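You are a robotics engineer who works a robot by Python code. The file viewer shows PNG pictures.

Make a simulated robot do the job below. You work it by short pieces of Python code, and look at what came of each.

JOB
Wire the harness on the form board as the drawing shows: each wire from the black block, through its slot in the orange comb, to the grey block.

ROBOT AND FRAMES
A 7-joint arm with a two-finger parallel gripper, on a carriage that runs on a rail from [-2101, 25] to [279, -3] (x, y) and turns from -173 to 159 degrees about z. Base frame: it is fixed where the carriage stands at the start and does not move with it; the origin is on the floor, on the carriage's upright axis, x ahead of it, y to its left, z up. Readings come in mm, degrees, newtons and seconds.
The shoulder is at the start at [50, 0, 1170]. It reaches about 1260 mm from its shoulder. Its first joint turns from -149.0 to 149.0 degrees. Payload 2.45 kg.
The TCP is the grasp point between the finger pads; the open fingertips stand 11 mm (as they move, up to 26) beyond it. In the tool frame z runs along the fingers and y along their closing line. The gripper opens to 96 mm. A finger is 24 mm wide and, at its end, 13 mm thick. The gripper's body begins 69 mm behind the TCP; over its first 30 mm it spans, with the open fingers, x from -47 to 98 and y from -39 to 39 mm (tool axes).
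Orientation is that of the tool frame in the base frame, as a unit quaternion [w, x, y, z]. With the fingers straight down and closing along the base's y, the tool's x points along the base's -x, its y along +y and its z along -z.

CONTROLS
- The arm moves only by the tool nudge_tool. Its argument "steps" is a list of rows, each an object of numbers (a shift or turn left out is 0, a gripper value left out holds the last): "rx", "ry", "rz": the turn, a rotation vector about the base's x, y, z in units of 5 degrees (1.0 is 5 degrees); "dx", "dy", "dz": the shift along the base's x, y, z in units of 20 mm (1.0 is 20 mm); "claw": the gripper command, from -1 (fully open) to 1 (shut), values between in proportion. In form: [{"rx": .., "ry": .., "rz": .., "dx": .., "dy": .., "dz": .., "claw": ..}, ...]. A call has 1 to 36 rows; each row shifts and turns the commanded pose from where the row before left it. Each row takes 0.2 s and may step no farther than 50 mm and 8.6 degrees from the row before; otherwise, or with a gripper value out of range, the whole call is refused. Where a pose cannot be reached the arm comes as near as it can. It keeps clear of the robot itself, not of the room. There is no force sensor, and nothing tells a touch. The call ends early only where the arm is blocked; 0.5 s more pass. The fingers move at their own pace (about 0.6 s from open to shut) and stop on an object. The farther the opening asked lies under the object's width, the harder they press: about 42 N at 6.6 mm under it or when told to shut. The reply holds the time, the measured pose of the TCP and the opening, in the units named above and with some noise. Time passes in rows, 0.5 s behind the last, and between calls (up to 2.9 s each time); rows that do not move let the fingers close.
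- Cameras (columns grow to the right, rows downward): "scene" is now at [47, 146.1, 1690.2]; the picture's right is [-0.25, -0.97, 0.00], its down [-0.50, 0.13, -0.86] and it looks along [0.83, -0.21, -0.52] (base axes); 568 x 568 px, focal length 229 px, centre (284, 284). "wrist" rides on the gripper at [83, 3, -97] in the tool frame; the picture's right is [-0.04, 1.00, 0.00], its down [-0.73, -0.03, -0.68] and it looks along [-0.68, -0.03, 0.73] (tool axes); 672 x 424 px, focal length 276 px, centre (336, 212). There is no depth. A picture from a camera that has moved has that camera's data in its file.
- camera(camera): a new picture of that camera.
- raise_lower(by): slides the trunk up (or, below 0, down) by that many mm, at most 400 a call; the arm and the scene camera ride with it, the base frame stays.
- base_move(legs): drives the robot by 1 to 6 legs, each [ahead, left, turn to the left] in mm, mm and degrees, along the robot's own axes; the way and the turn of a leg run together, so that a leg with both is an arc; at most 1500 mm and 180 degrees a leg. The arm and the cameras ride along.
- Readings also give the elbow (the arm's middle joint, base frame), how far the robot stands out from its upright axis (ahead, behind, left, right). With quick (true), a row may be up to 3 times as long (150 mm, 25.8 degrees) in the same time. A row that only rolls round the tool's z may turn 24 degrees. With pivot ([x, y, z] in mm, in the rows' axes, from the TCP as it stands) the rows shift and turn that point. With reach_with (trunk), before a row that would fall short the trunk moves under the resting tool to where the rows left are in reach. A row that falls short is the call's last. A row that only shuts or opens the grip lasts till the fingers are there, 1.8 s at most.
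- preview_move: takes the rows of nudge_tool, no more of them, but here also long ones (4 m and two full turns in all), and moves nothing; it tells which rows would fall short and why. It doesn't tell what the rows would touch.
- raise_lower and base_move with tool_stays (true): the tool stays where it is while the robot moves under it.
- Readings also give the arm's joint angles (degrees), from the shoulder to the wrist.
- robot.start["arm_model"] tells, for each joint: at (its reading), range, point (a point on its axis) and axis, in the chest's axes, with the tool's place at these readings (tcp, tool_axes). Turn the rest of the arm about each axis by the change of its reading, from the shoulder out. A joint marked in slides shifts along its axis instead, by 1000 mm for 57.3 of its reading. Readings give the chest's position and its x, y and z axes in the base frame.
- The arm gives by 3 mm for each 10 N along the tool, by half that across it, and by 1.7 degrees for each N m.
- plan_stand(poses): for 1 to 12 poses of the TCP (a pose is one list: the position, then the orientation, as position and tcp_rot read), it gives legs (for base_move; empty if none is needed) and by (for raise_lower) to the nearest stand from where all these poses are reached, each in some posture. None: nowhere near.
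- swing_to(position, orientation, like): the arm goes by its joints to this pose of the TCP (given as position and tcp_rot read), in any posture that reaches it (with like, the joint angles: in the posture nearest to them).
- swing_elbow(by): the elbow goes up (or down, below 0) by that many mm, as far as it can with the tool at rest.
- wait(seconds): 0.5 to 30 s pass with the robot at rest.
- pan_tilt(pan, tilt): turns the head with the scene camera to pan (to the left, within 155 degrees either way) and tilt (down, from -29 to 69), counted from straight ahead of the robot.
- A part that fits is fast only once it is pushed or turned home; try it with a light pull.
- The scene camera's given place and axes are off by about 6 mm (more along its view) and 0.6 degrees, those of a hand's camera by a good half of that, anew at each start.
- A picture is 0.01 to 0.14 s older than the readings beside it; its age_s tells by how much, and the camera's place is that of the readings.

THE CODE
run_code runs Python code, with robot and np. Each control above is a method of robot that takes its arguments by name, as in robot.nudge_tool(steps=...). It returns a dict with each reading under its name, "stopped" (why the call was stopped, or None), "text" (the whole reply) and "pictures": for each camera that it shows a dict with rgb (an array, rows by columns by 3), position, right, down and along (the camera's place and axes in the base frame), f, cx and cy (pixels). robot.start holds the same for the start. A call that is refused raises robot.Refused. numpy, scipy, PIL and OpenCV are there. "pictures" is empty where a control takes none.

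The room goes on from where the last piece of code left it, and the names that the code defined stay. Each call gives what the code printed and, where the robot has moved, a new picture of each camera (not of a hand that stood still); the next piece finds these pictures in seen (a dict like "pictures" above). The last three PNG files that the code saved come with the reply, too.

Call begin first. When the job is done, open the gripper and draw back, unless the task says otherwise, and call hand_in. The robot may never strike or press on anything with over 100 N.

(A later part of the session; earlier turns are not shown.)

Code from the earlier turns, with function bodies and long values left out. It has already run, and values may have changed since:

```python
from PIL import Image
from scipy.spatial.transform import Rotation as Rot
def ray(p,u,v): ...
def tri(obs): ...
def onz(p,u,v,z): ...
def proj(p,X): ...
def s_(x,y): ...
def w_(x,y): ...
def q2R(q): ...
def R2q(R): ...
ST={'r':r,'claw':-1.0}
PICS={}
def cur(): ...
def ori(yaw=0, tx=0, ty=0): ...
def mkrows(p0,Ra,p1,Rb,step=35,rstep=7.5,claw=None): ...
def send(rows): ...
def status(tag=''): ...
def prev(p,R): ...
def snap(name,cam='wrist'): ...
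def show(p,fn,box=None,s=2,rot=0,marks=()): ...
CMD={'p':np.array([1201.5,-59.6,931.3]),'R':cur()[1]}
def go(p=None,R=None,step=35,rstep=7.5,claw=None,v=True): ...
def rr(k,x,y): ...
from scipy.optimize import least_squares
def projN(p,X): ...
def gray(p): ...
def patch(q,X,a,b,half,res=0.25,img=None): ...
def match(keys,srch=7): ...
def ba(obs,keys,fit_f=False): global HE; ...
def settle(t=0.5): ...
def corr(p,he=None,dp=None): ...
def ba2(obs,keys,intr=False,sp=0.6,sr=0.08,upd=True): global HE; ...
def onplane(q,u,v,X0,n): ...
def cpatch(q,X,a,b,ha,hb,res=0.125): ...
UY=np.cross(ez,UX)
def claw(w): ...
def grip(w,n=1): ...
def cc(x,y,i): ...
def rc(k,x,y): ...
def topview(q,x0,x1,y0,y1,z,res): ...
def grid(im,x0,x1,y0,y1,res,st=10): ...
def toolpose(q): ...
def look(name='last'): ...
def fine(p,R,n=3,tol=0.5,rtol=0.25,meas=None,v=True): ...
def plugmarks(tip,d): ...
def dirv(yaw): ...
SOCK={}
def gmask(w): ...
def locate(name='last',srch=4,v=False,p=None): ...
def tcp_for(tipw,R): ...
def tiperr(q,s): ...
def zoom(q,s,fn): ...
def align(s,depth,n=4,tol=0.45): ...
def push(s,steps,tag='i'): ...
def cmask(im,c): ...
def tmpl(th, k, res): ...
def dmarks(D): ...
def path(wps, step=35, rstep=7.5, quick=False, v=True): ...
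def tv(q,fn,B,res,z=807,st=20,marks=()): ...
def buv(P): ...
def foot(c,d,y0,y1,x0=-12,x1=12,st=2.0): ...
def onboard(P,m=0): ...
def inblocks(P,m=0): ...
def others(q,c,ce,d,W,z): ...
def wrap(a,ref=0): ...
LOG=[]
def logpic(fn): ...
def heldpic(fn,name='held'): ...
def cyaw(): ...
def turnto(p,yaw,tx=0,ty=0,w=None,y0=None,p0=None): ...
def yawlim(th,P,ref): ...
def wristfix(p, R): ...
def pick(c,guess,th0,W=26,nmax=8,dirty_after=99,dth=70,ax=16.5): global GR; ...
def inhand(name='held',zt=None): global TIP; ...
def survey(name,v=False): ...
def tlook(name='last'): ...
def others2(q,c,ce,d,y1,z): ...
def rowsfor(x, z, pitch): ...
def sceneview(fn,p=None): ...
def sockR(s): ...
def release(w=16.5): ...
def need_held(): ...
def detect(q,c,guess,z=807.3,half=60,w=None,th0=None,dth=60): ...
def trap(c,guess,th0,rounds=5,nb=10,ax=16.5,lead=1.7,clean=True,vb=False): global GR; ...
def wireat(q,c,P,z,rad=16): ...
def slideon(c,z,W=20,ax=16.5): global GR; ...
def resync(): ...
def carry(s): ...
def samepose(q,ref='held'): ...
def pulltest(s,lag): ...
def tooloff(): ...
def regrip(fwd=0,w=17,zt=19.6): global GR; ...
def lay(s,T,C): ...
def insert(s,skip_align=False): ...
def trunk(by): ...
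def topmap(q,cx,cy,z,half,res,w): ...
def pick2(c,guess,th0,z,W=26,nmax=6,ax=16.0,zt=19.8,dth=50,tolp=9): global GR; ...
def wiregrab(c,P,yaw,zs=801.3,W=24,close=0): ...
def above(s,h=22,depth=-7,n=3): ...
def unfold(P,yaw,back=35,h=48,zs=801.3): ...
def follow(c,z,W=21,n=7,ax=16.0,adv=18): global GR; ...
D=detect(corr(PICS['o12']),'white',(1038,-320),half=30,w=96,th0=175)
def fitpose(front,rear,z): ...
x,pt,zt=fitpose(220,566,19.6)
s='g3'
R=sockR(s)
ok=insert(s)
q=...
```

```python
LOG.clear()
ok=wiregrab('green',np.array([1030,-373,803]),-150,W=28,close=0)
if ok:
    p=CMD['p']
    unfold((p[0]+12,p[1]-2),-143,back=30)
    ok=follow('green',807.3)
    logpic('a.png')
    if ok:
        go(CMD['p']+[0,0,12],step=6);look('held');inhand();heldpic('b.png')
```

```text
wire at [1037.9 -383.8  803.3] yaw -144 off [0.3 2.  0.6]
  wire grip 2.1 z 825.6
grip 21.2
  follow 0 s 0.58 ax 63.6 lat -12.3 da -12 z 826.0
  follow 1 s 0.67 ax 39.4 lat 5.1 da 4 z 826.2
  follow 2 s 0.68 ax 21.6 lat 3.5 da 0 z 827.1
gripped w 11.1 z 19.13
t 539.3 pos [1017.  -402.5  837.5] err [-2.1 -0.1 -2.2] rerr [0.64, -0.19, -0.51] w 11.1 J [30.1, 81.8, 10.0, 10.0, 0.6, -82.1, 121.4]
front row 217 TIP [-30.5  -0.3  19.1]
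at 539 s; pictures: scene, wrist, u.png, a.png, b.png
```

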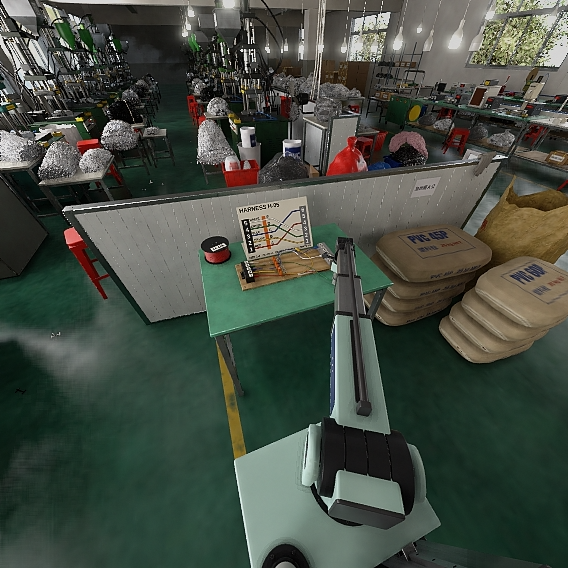

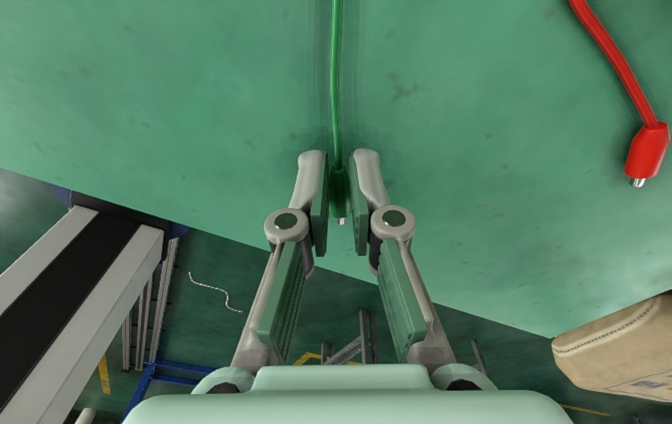

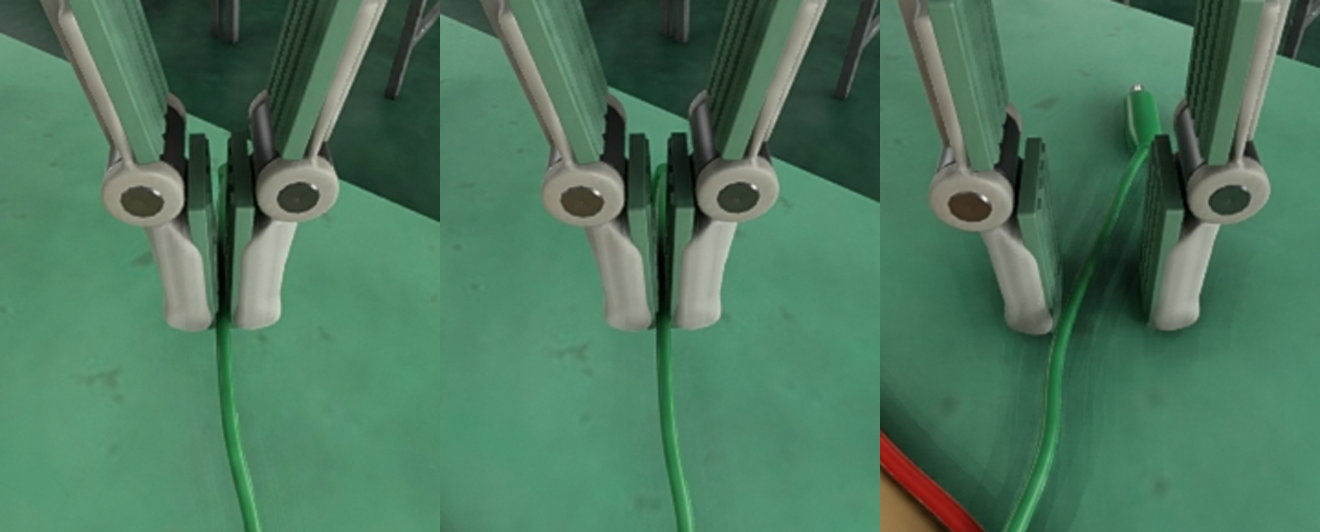

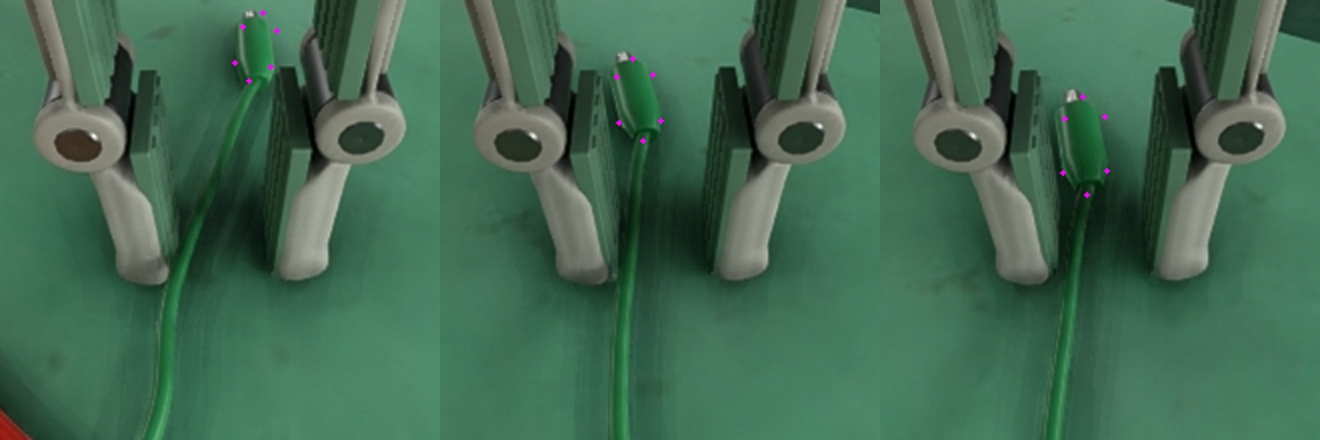

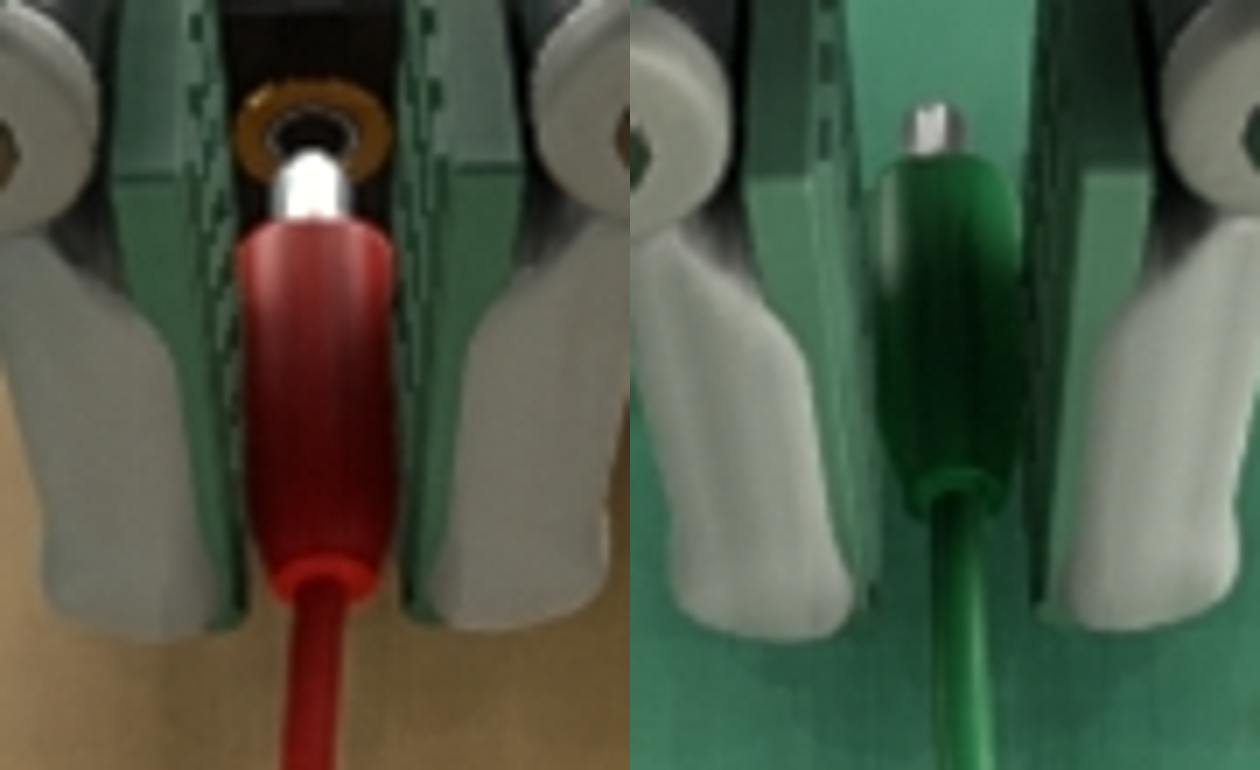

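```python
x,pt,zt=fitpose(154,470,19.1);TIP=np.array([x,0.3,(zt+19.1)/2])
s='g2';R=Rot.from_euler('z',-1.0,degrees=True)*sockR(s)
path([([1035,-400,870],ori(-140),None,18),([1100,-392,876],ori(-115),None,22),([1150,-388,880],ori(-98),None,22),(tcp_for(SOCK[s]+UY*8,R)+[1,0,23],R,None,20)]);need_held()
q=look('pre');heldpic('b.png','pre');samepose(q)
above(s)
ok=insert(s)
if ok:
    release(16.5)
    q=survey('o14');tv(q,'c.png',(1040,1400,-600,20),0.46,st=20,z=815)
```

```text
tip x -31.4 pitch -0.9 tip z 19.5
t 545.3 pos [1195.9 -401.4  877.5] err [-2.3 -0.6 -1.8] rerr [0.4, 0.4, -0.2] w 11.1 J [24.6, 85.6, 14.5, 14.5, 0.3, -86.2, 67.4]
  rear edge shift 0 ncc 0.69 0.69
  above [-0.67, -6.44, 21.24]
  tip [-0.83, -6.55, 0.14]
  tip [-0.1, -5.09, 1.01]
  tip [0.44, -3.72, -0.21]
  first push [0.58, 3.31, 0.09] lag 2.6
  second push [0.41, 8.8, 0.11] lag 5.7
  light pull [0.43, 8.9, -0.01]
grip 16.9
at 557 s; pictures: scene, wrist, b.png, ins.png, c.png
```

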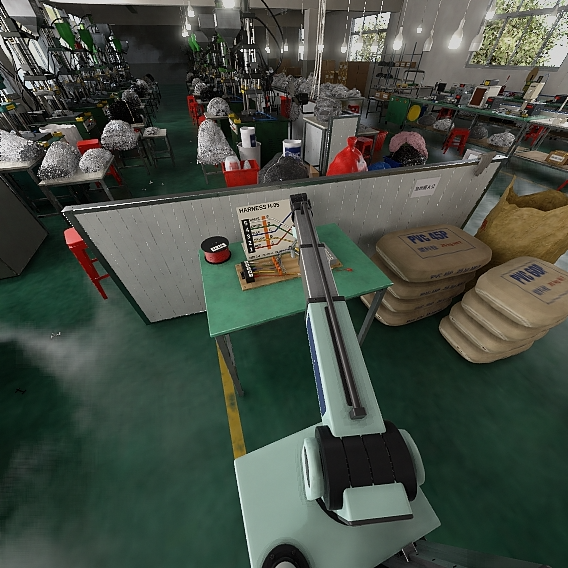

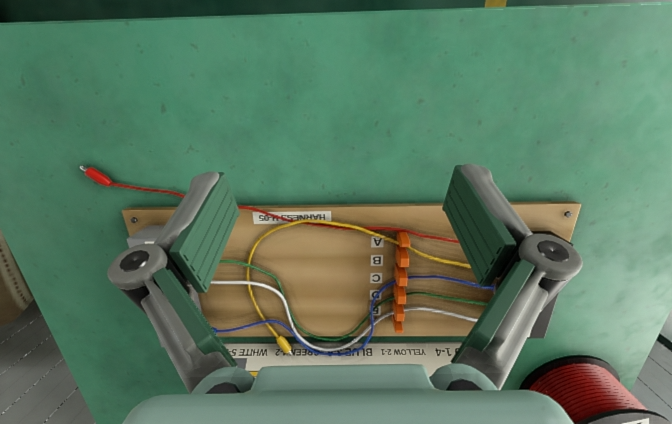

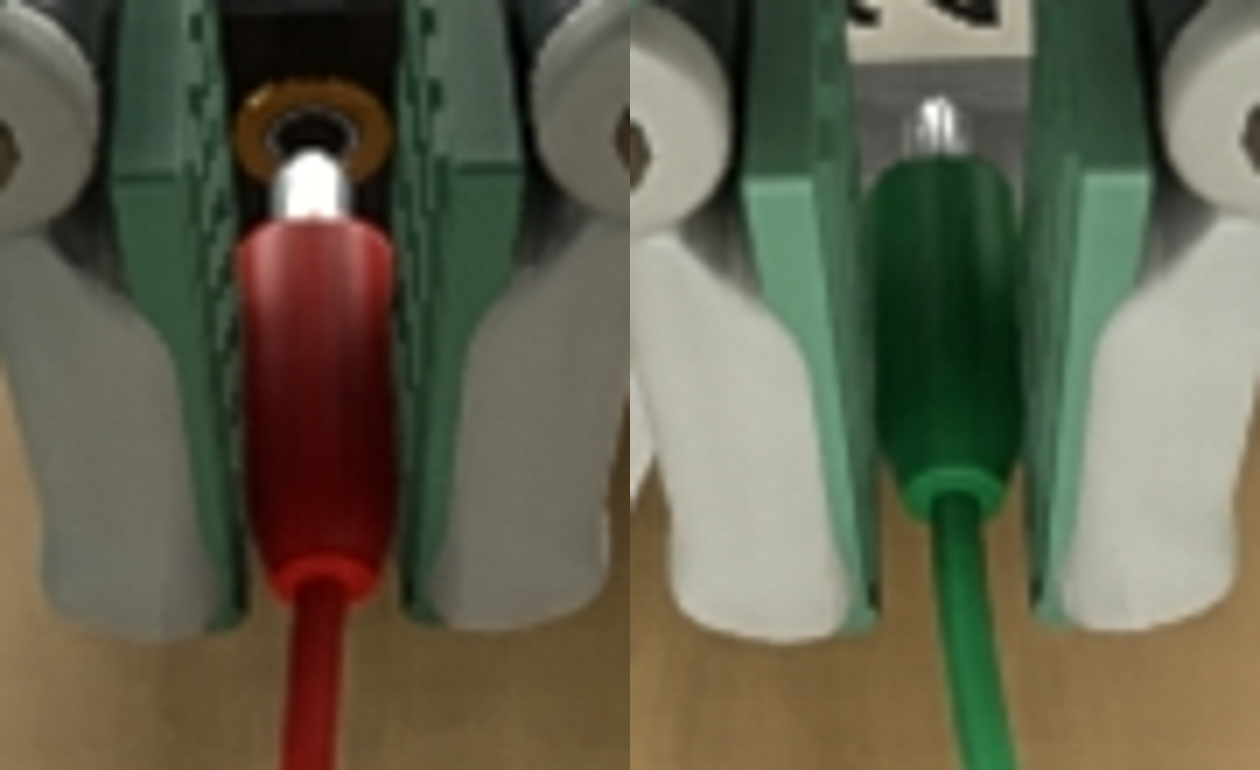

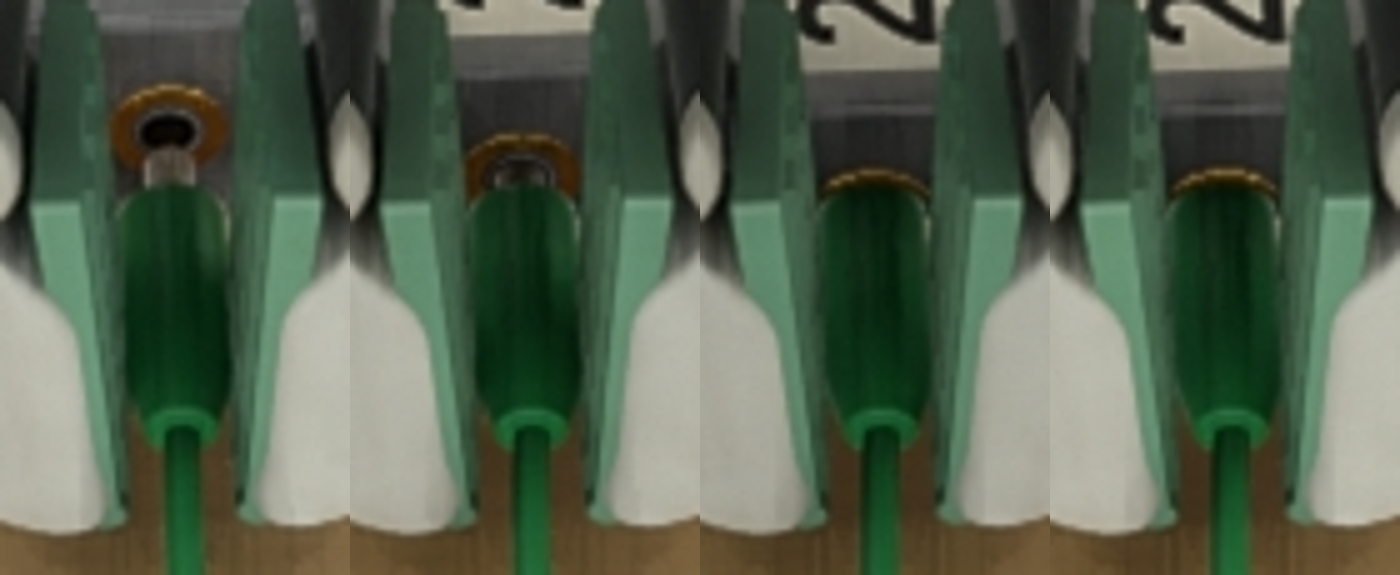

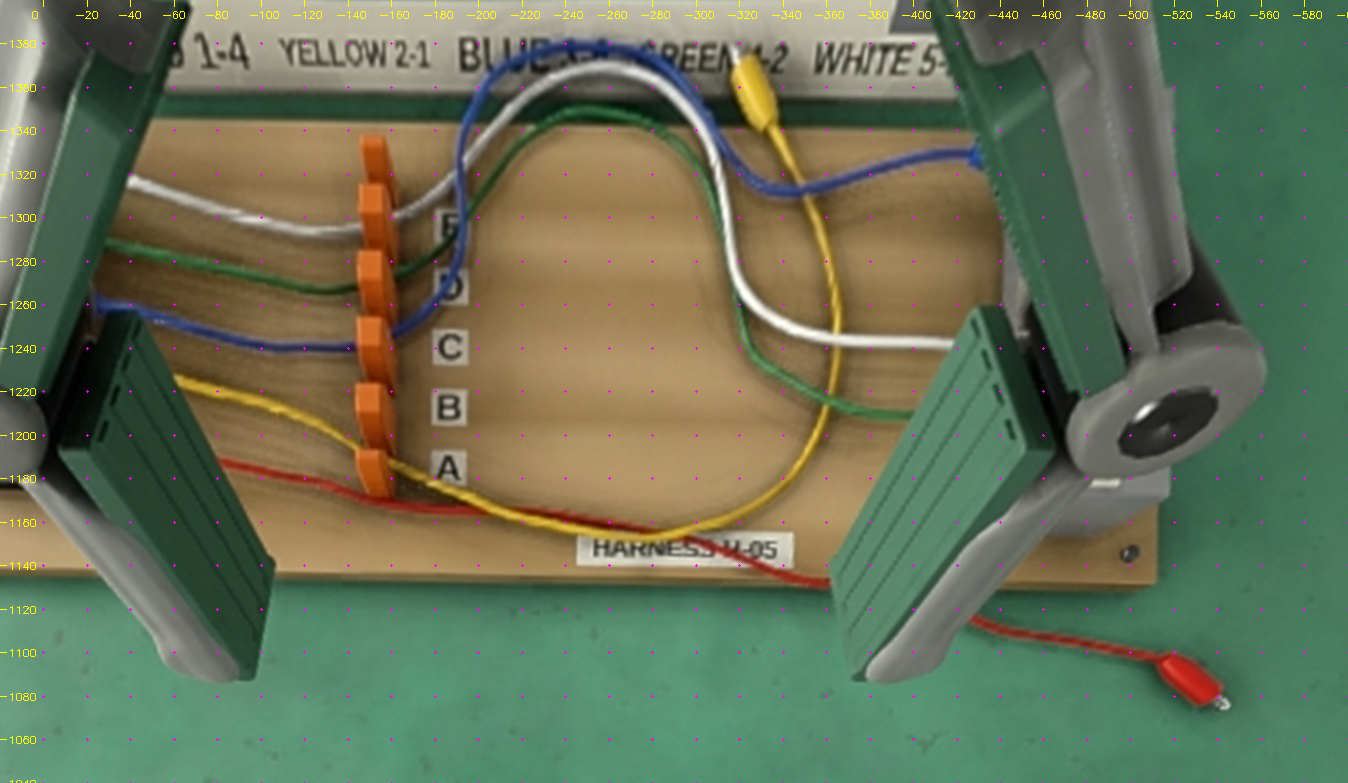

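```python
ok=wiregrab('yellow',np.array([1172,-331,815]),-48,zs=813.3,W=20,close=0)
print(ST['r']['grip_width'])
ims=[]
def rec(name):
    q=look(name);ims.append(q['rgb'][::-1,::-1])
if ok:
    rec('y0')
    z0=CMD['p'][2]
    path([(CMD['p']+[-10,3,10],None,None,8),([1105,-297,z0+15],ori(-70),None,14)],rstep=5);rec('y1')
    path([([1040,-228,z0+18],ori(-98),None,14)],rstep=5);rec('y2')
    show(snap('sc','scene'),'b.png',box=(220,230,380,330),s=7)
    Image.fromarray(np.vstack([np.hstack(ims[:2]),np.hstack([ims[2],ims[2]*0])])).save('a.png')
```

```text
wire at [1172.3 -330.8  815.3] yaw -55 off [-0.3 -1.5  2.5]
  wire grip 2.4 z 838.9
2.4
t 564.8 pos [1102.3 -295.2  855.5] err [-2.7  1.8 -0.2] rerr [0.0, 0.3, -0.0] w 2.4 J [20.6, 83.3, 10.9, 10.9, 0.0, -83.6, 49.5]
t 566.8 pos [1038.9 -226.6  858.7] err [-1.1  1.4 -0. ] rerr [0.2, 0.2, -0.2] w 2.4 J [17.4, 82.8, 8.5, 8.5, 0.2, -83.0, 80.8]
at 567 s; pictures: scene, wrist, b.png, a.png
```

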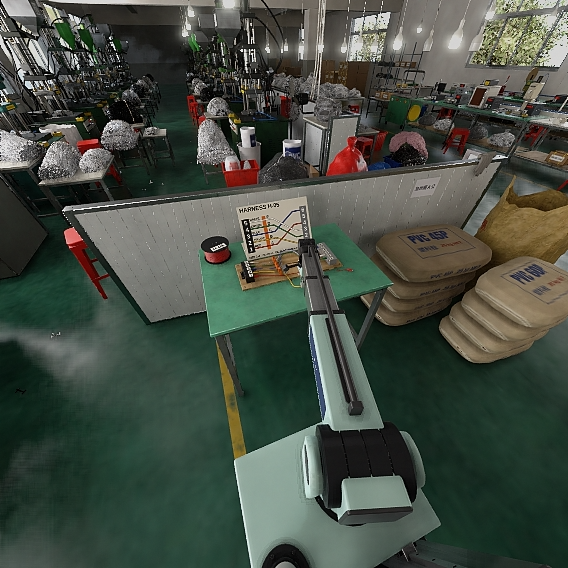

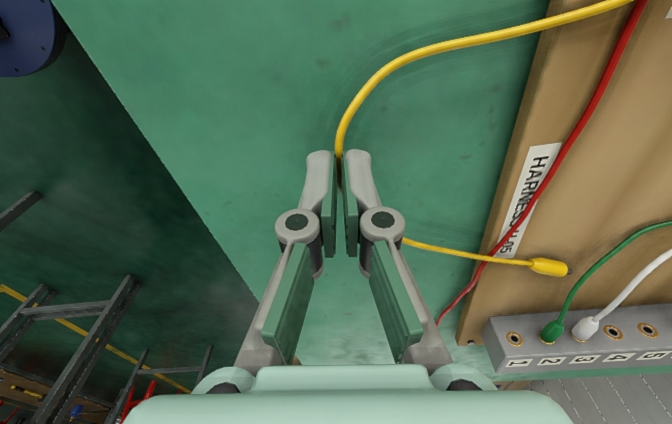

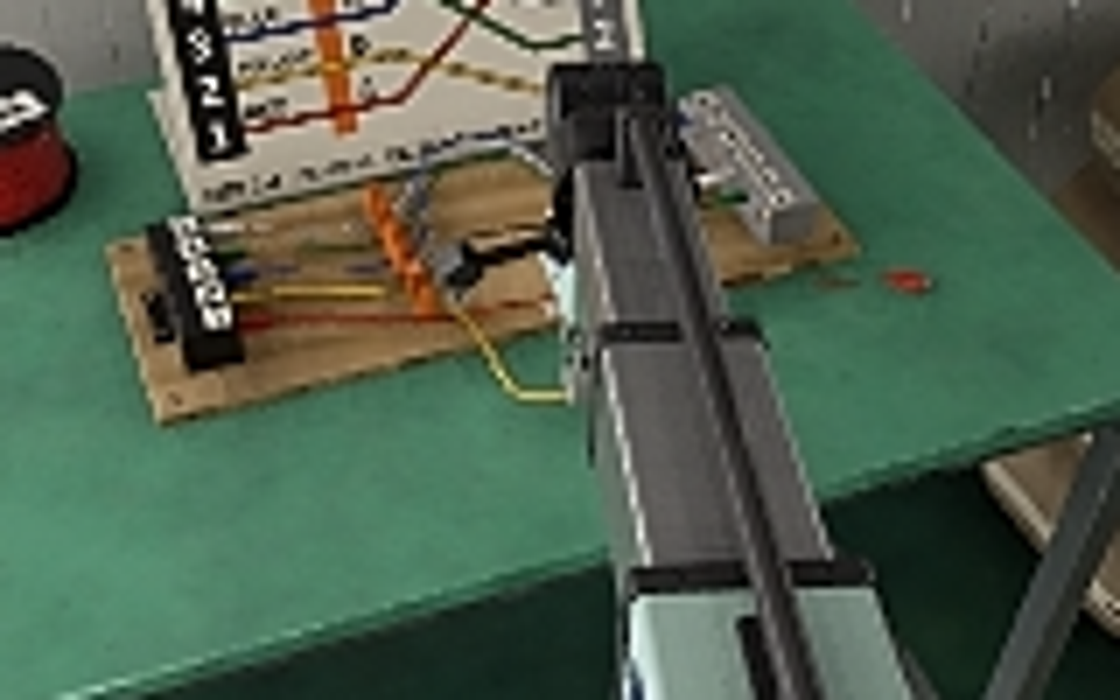

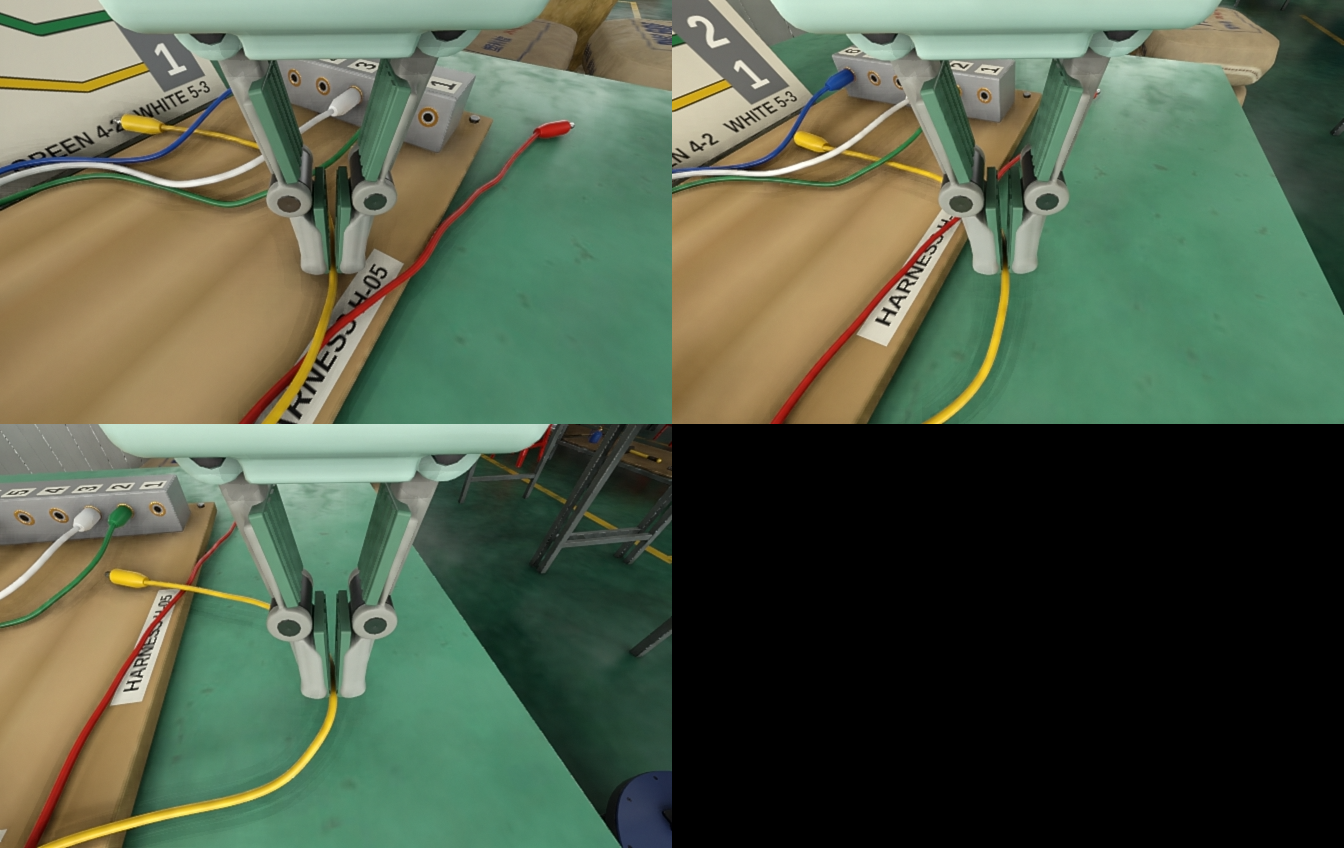

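```python
path([([1050,-228,915],ori(-120),None,15),([1050,-228,915],ori(-155),None),([1060,-240,865],ori(-150),None,15),([1060,-240,829],ori(-145),None,12)],rstep=6)
grip(24)
path([(CMD['p']+[0,0,45],None,24,23),([1060,-300,900],ori(-110,10),96)],step=45,rstep=15,quick=True,v=False)
q=look('y3');show(q,'a.png',rot=180);tv(q,'b.png',(920,1200,-600,-240),0.36,st=20)
D=detect(q,'yellow',(1030,-420),half=110);print(D)
```

```text
t 573.9 pos [1059.4 -238.9  828.4] err [-0.6  1.1 -0.6] rerr [0.3, 0.2, -0.3] w 2.4 J [17.8, 80.9, 9.3, 9.3, 0.3, -81.1, 127.5]
grip 24.5
{'s': 0.25, 'c': array([1087.1, -308.1,  807.3]), 'f': array([1100. , -309.5,  807.3]), 'th': -6.0, 'd': array([ 1. , -0.1,  0. ])}
at 576 s; pictures: scene, wrist, a.png, b.png
```

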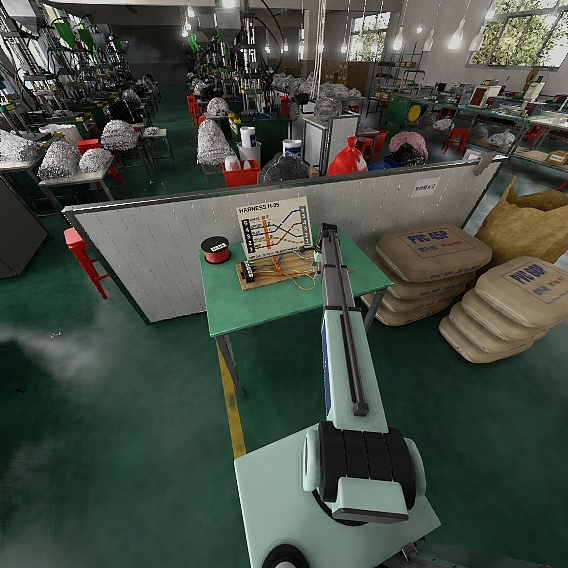

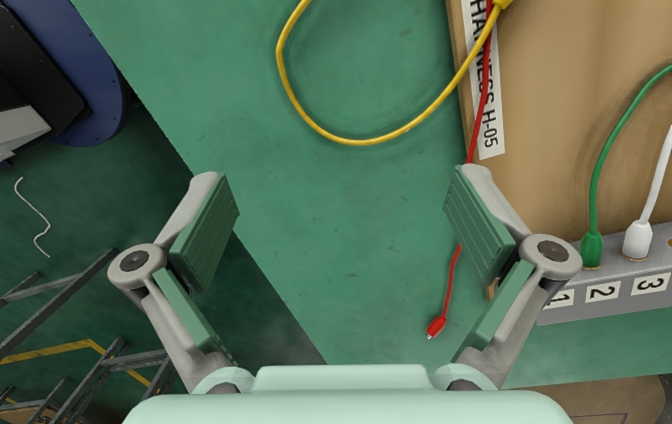

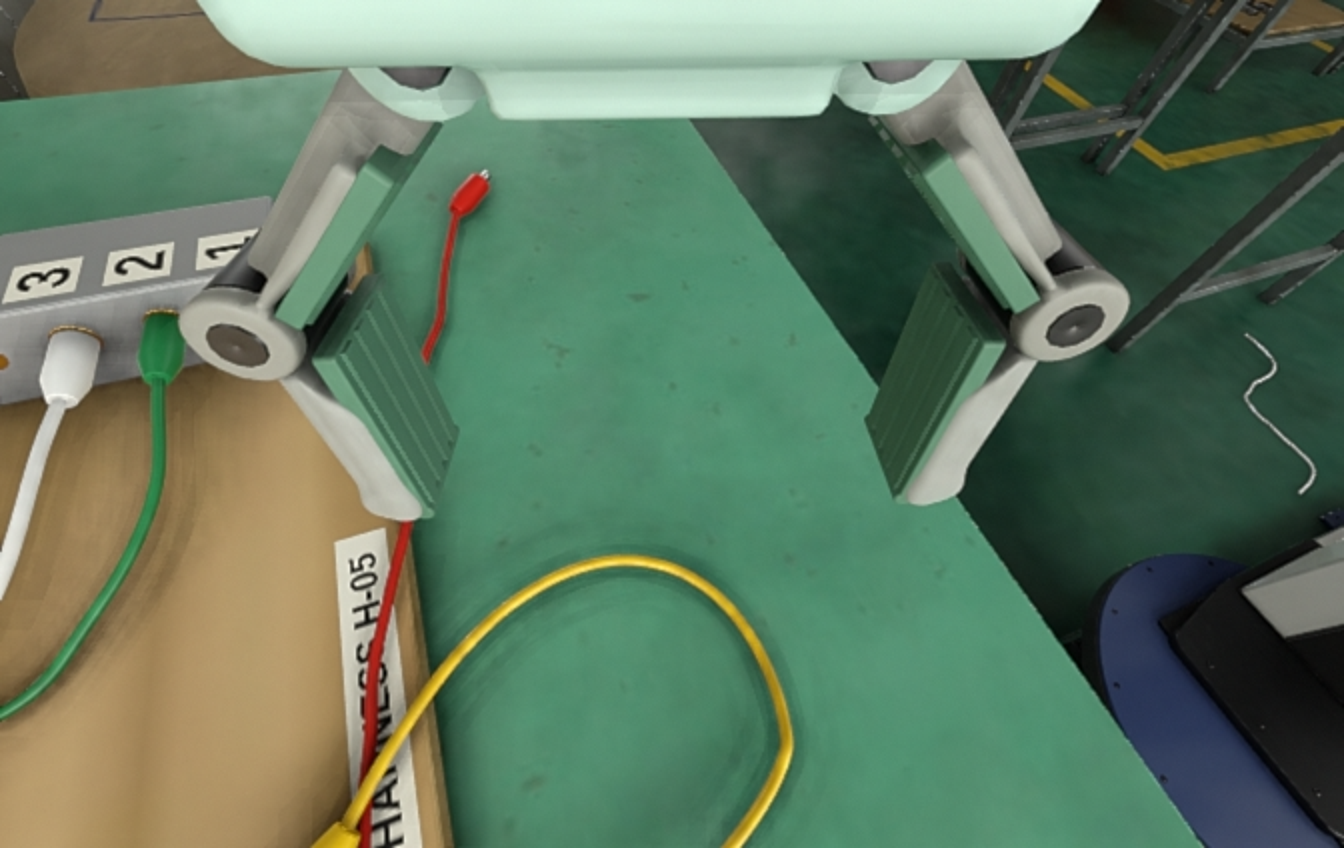

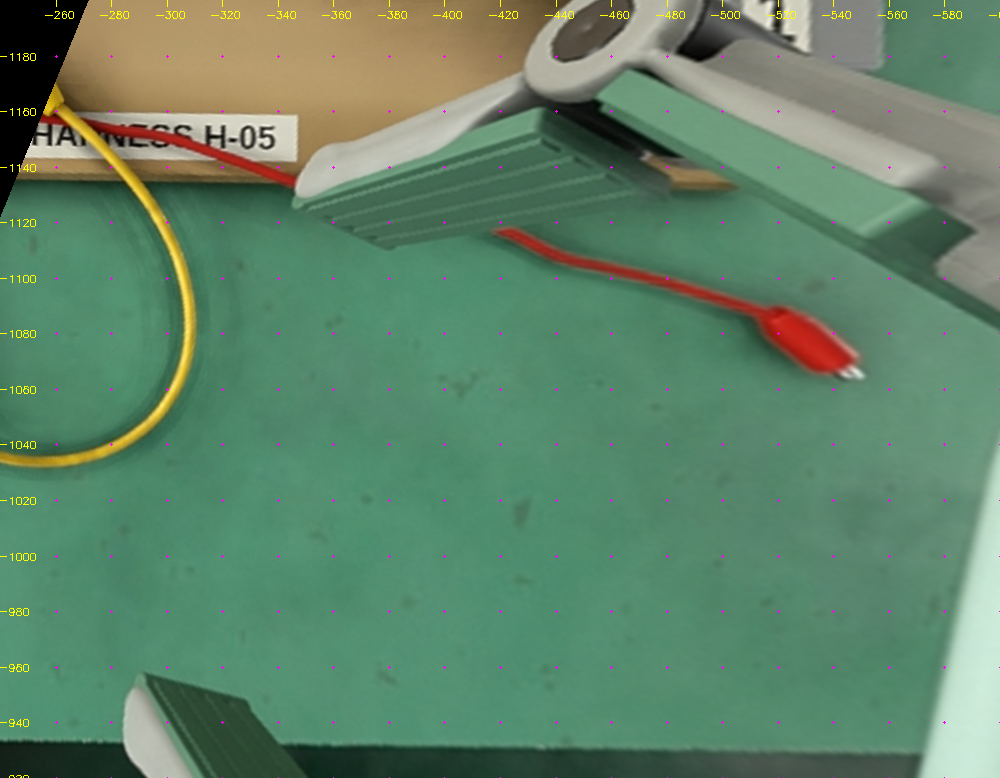

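```python
path(turnto([1130,-280,915],40,w=96),step=60,rstep=22,quick=True,v=False)
q=look('y4');show(q,'a.png',rot=180);tv(q,'b.png',(1060,1300,-340,-100),0.28,st=20,z=819)
D=detect(q,'yellow',(1175,-240),half=60,z=819.3);print(D)
```

```text
{'s': 0.77, 'c': array([1170.8, -231.4,  819.3]), 'f': array([1178.8, -221.2,  819.3]), 'th': 52.0, 'd': array([0.6, 0.8, 0. ])}
at 582 s; pictures: scene, wrist, a.png, b.png
```

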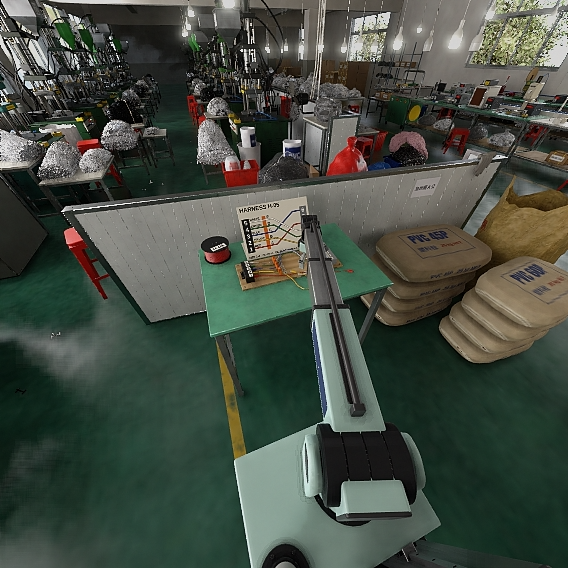

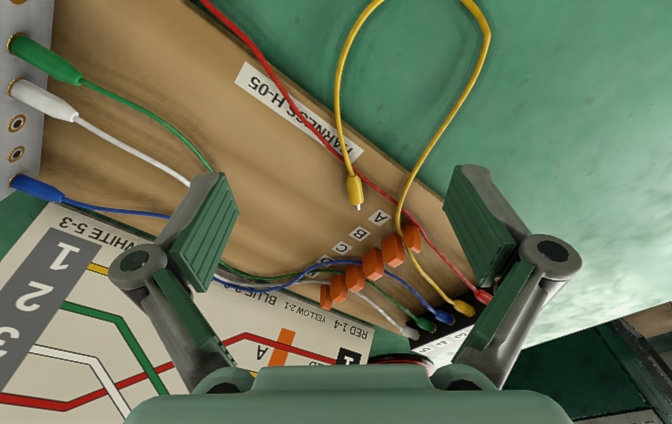

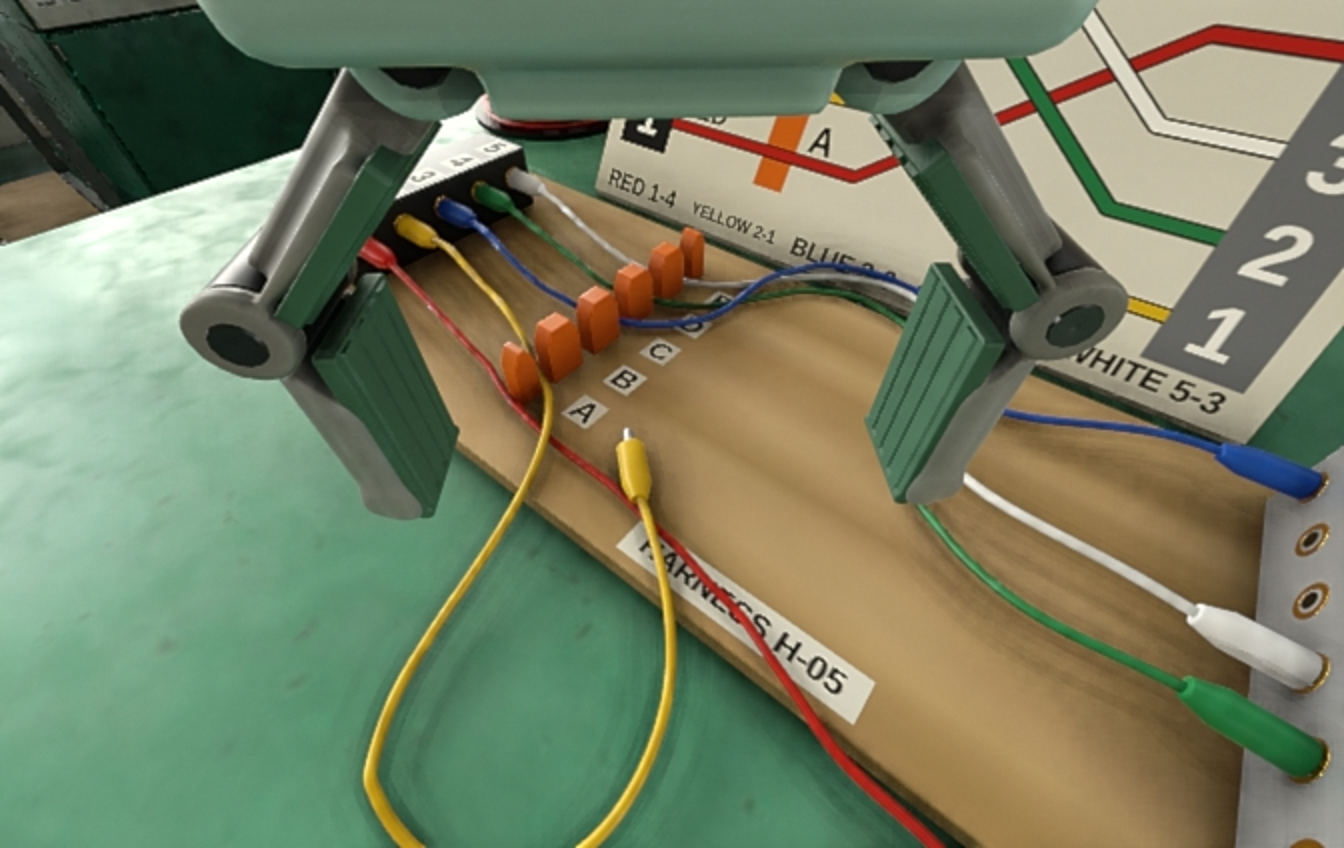

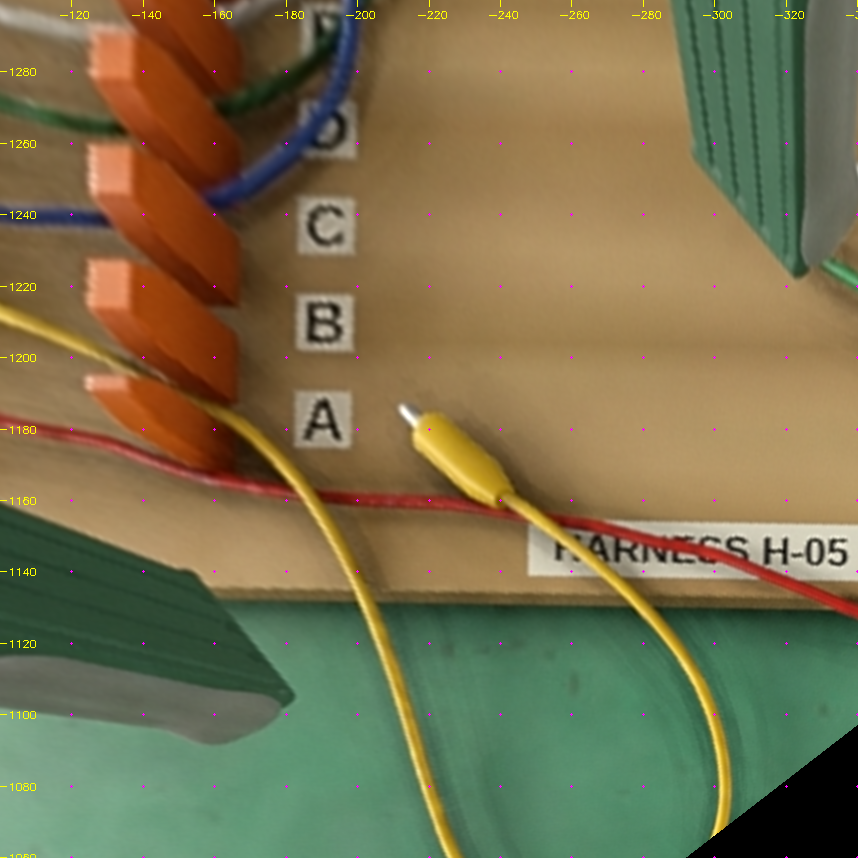

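```python
LOG.clear()
ok=wiregrab('yellow',np.array([1097,-300,803]),15,W=22,close=0)
if ok and ST['r']['grip_width']>0.8:
    z0=CMD['p'][2]
    path([(CMD['p']+[-5,-5,65],None,None,16),([1080,-345,z0+75],ori(-50),None,16),([1035,-388,z0+70],ori(-125),None,16),([1030,-392,z0+70],ori(-140),None,16)],rstep=7)
    ST['u1']=look()
    d=dirv(-135)
    path([(None,None,None),(CMD['p']+[0,0,-35],None,None,12),(np.array([1030,-392,z0+3])-d*35,ori(-135),None,10),(np.array([1030,-392,z0])-d*35,None,None)],v=False)
    grip(21);q=look('y5');show(q,'a.png',rot=180);show(ST['u1'],'b.png',rot=180,s=1)
else: show(PICS['wg'],'a.png',rot=180)
```

```text
wire at [1096.6 -298.1  803.3] yaw 11 off [ 0.1 -1.6 -1.1]
  wire grip 1.5 z 825.8
t 593.6 pos [1029.7 -389.9  894.5] err [-0.3  2.1 -1. ] rerr [0.7, -0.2, -0.1] w 1.5 J [28.9, 85.8, 10.0, 10.0, 0.7, -86.0, 111.2]
grip 20.3
at 597 s; pictures: scene, wrist, a.png, b.png
```

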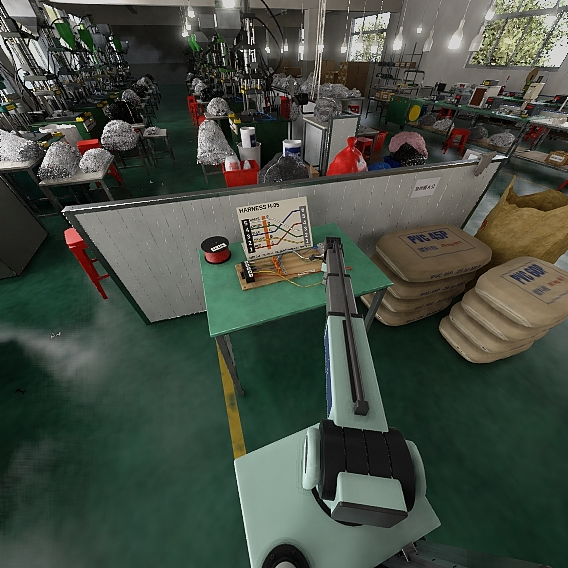

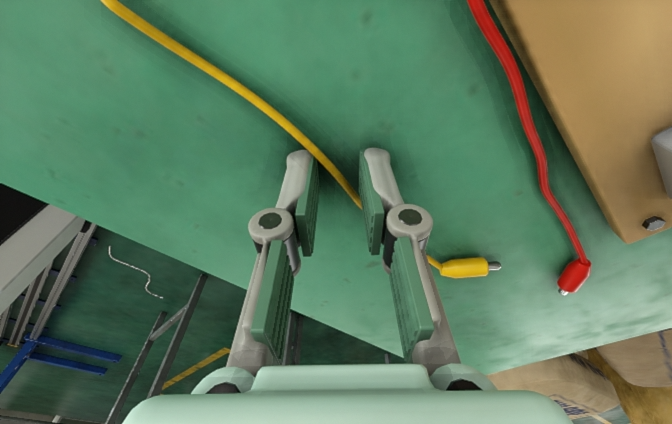

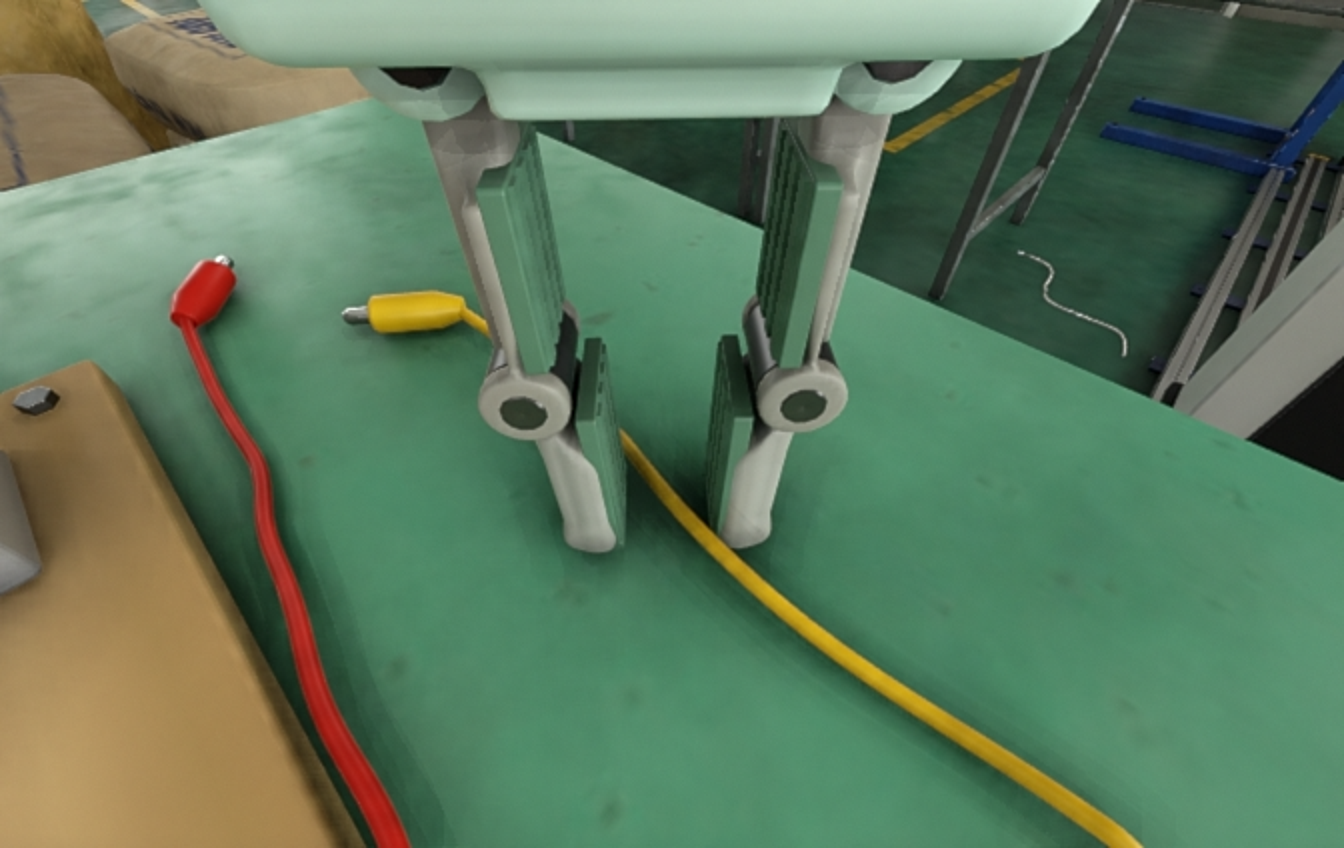

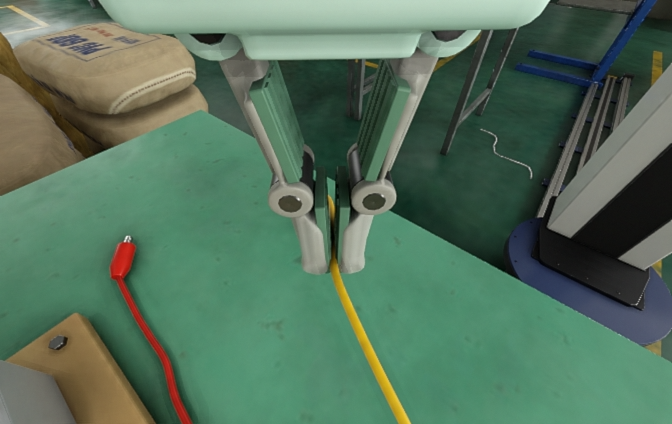

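```python
LOG.clear()
ok=follow('yellow',807.3,n=9,W=22)
logpic('a.png')
if ok:
    go(CMD['p']+[0,0,12],step=6);look('held');inhand();heldpic('b.png')
```

```text
follow 0 s 0.36 ax -10.6 lat -11.0 da 32 z 826.5
  follow 1 s 0.34 ax 54.3 lat 6.7 da 22 z 826.4
  follow 2 s 0.42 ax 44.2 lat 9.0 da 16 z 827.0
  follow 3 s 0.56 ax 59.7 lat 7.8 da 16 z 825.6
  follow 4 s 0.59 ax 43.4 lat 3.7 da 10 z 826.2
  follow 5 s 0.62 ax 25.0 lat 1.4 da 34 z 826.1
  follow 6 s 0.72 ax 24.6 lat -7.7 da -10 z 826.3
gripped w 12.2 z 19.09
t 609.5 pos [1034.7 -490.8  839.7] err [ 0.5  1.  -2.2] rerr [0.35, 0.32, -0.09] w 12.2 J [34.4, 82.5, 11.8, 11.8, 0.0, -83.0, 31.6]
front row 211 TIP [-26.3  -0.3  19.1]
at 610 s; pictures: scene, wrist, a.png, b.png
```

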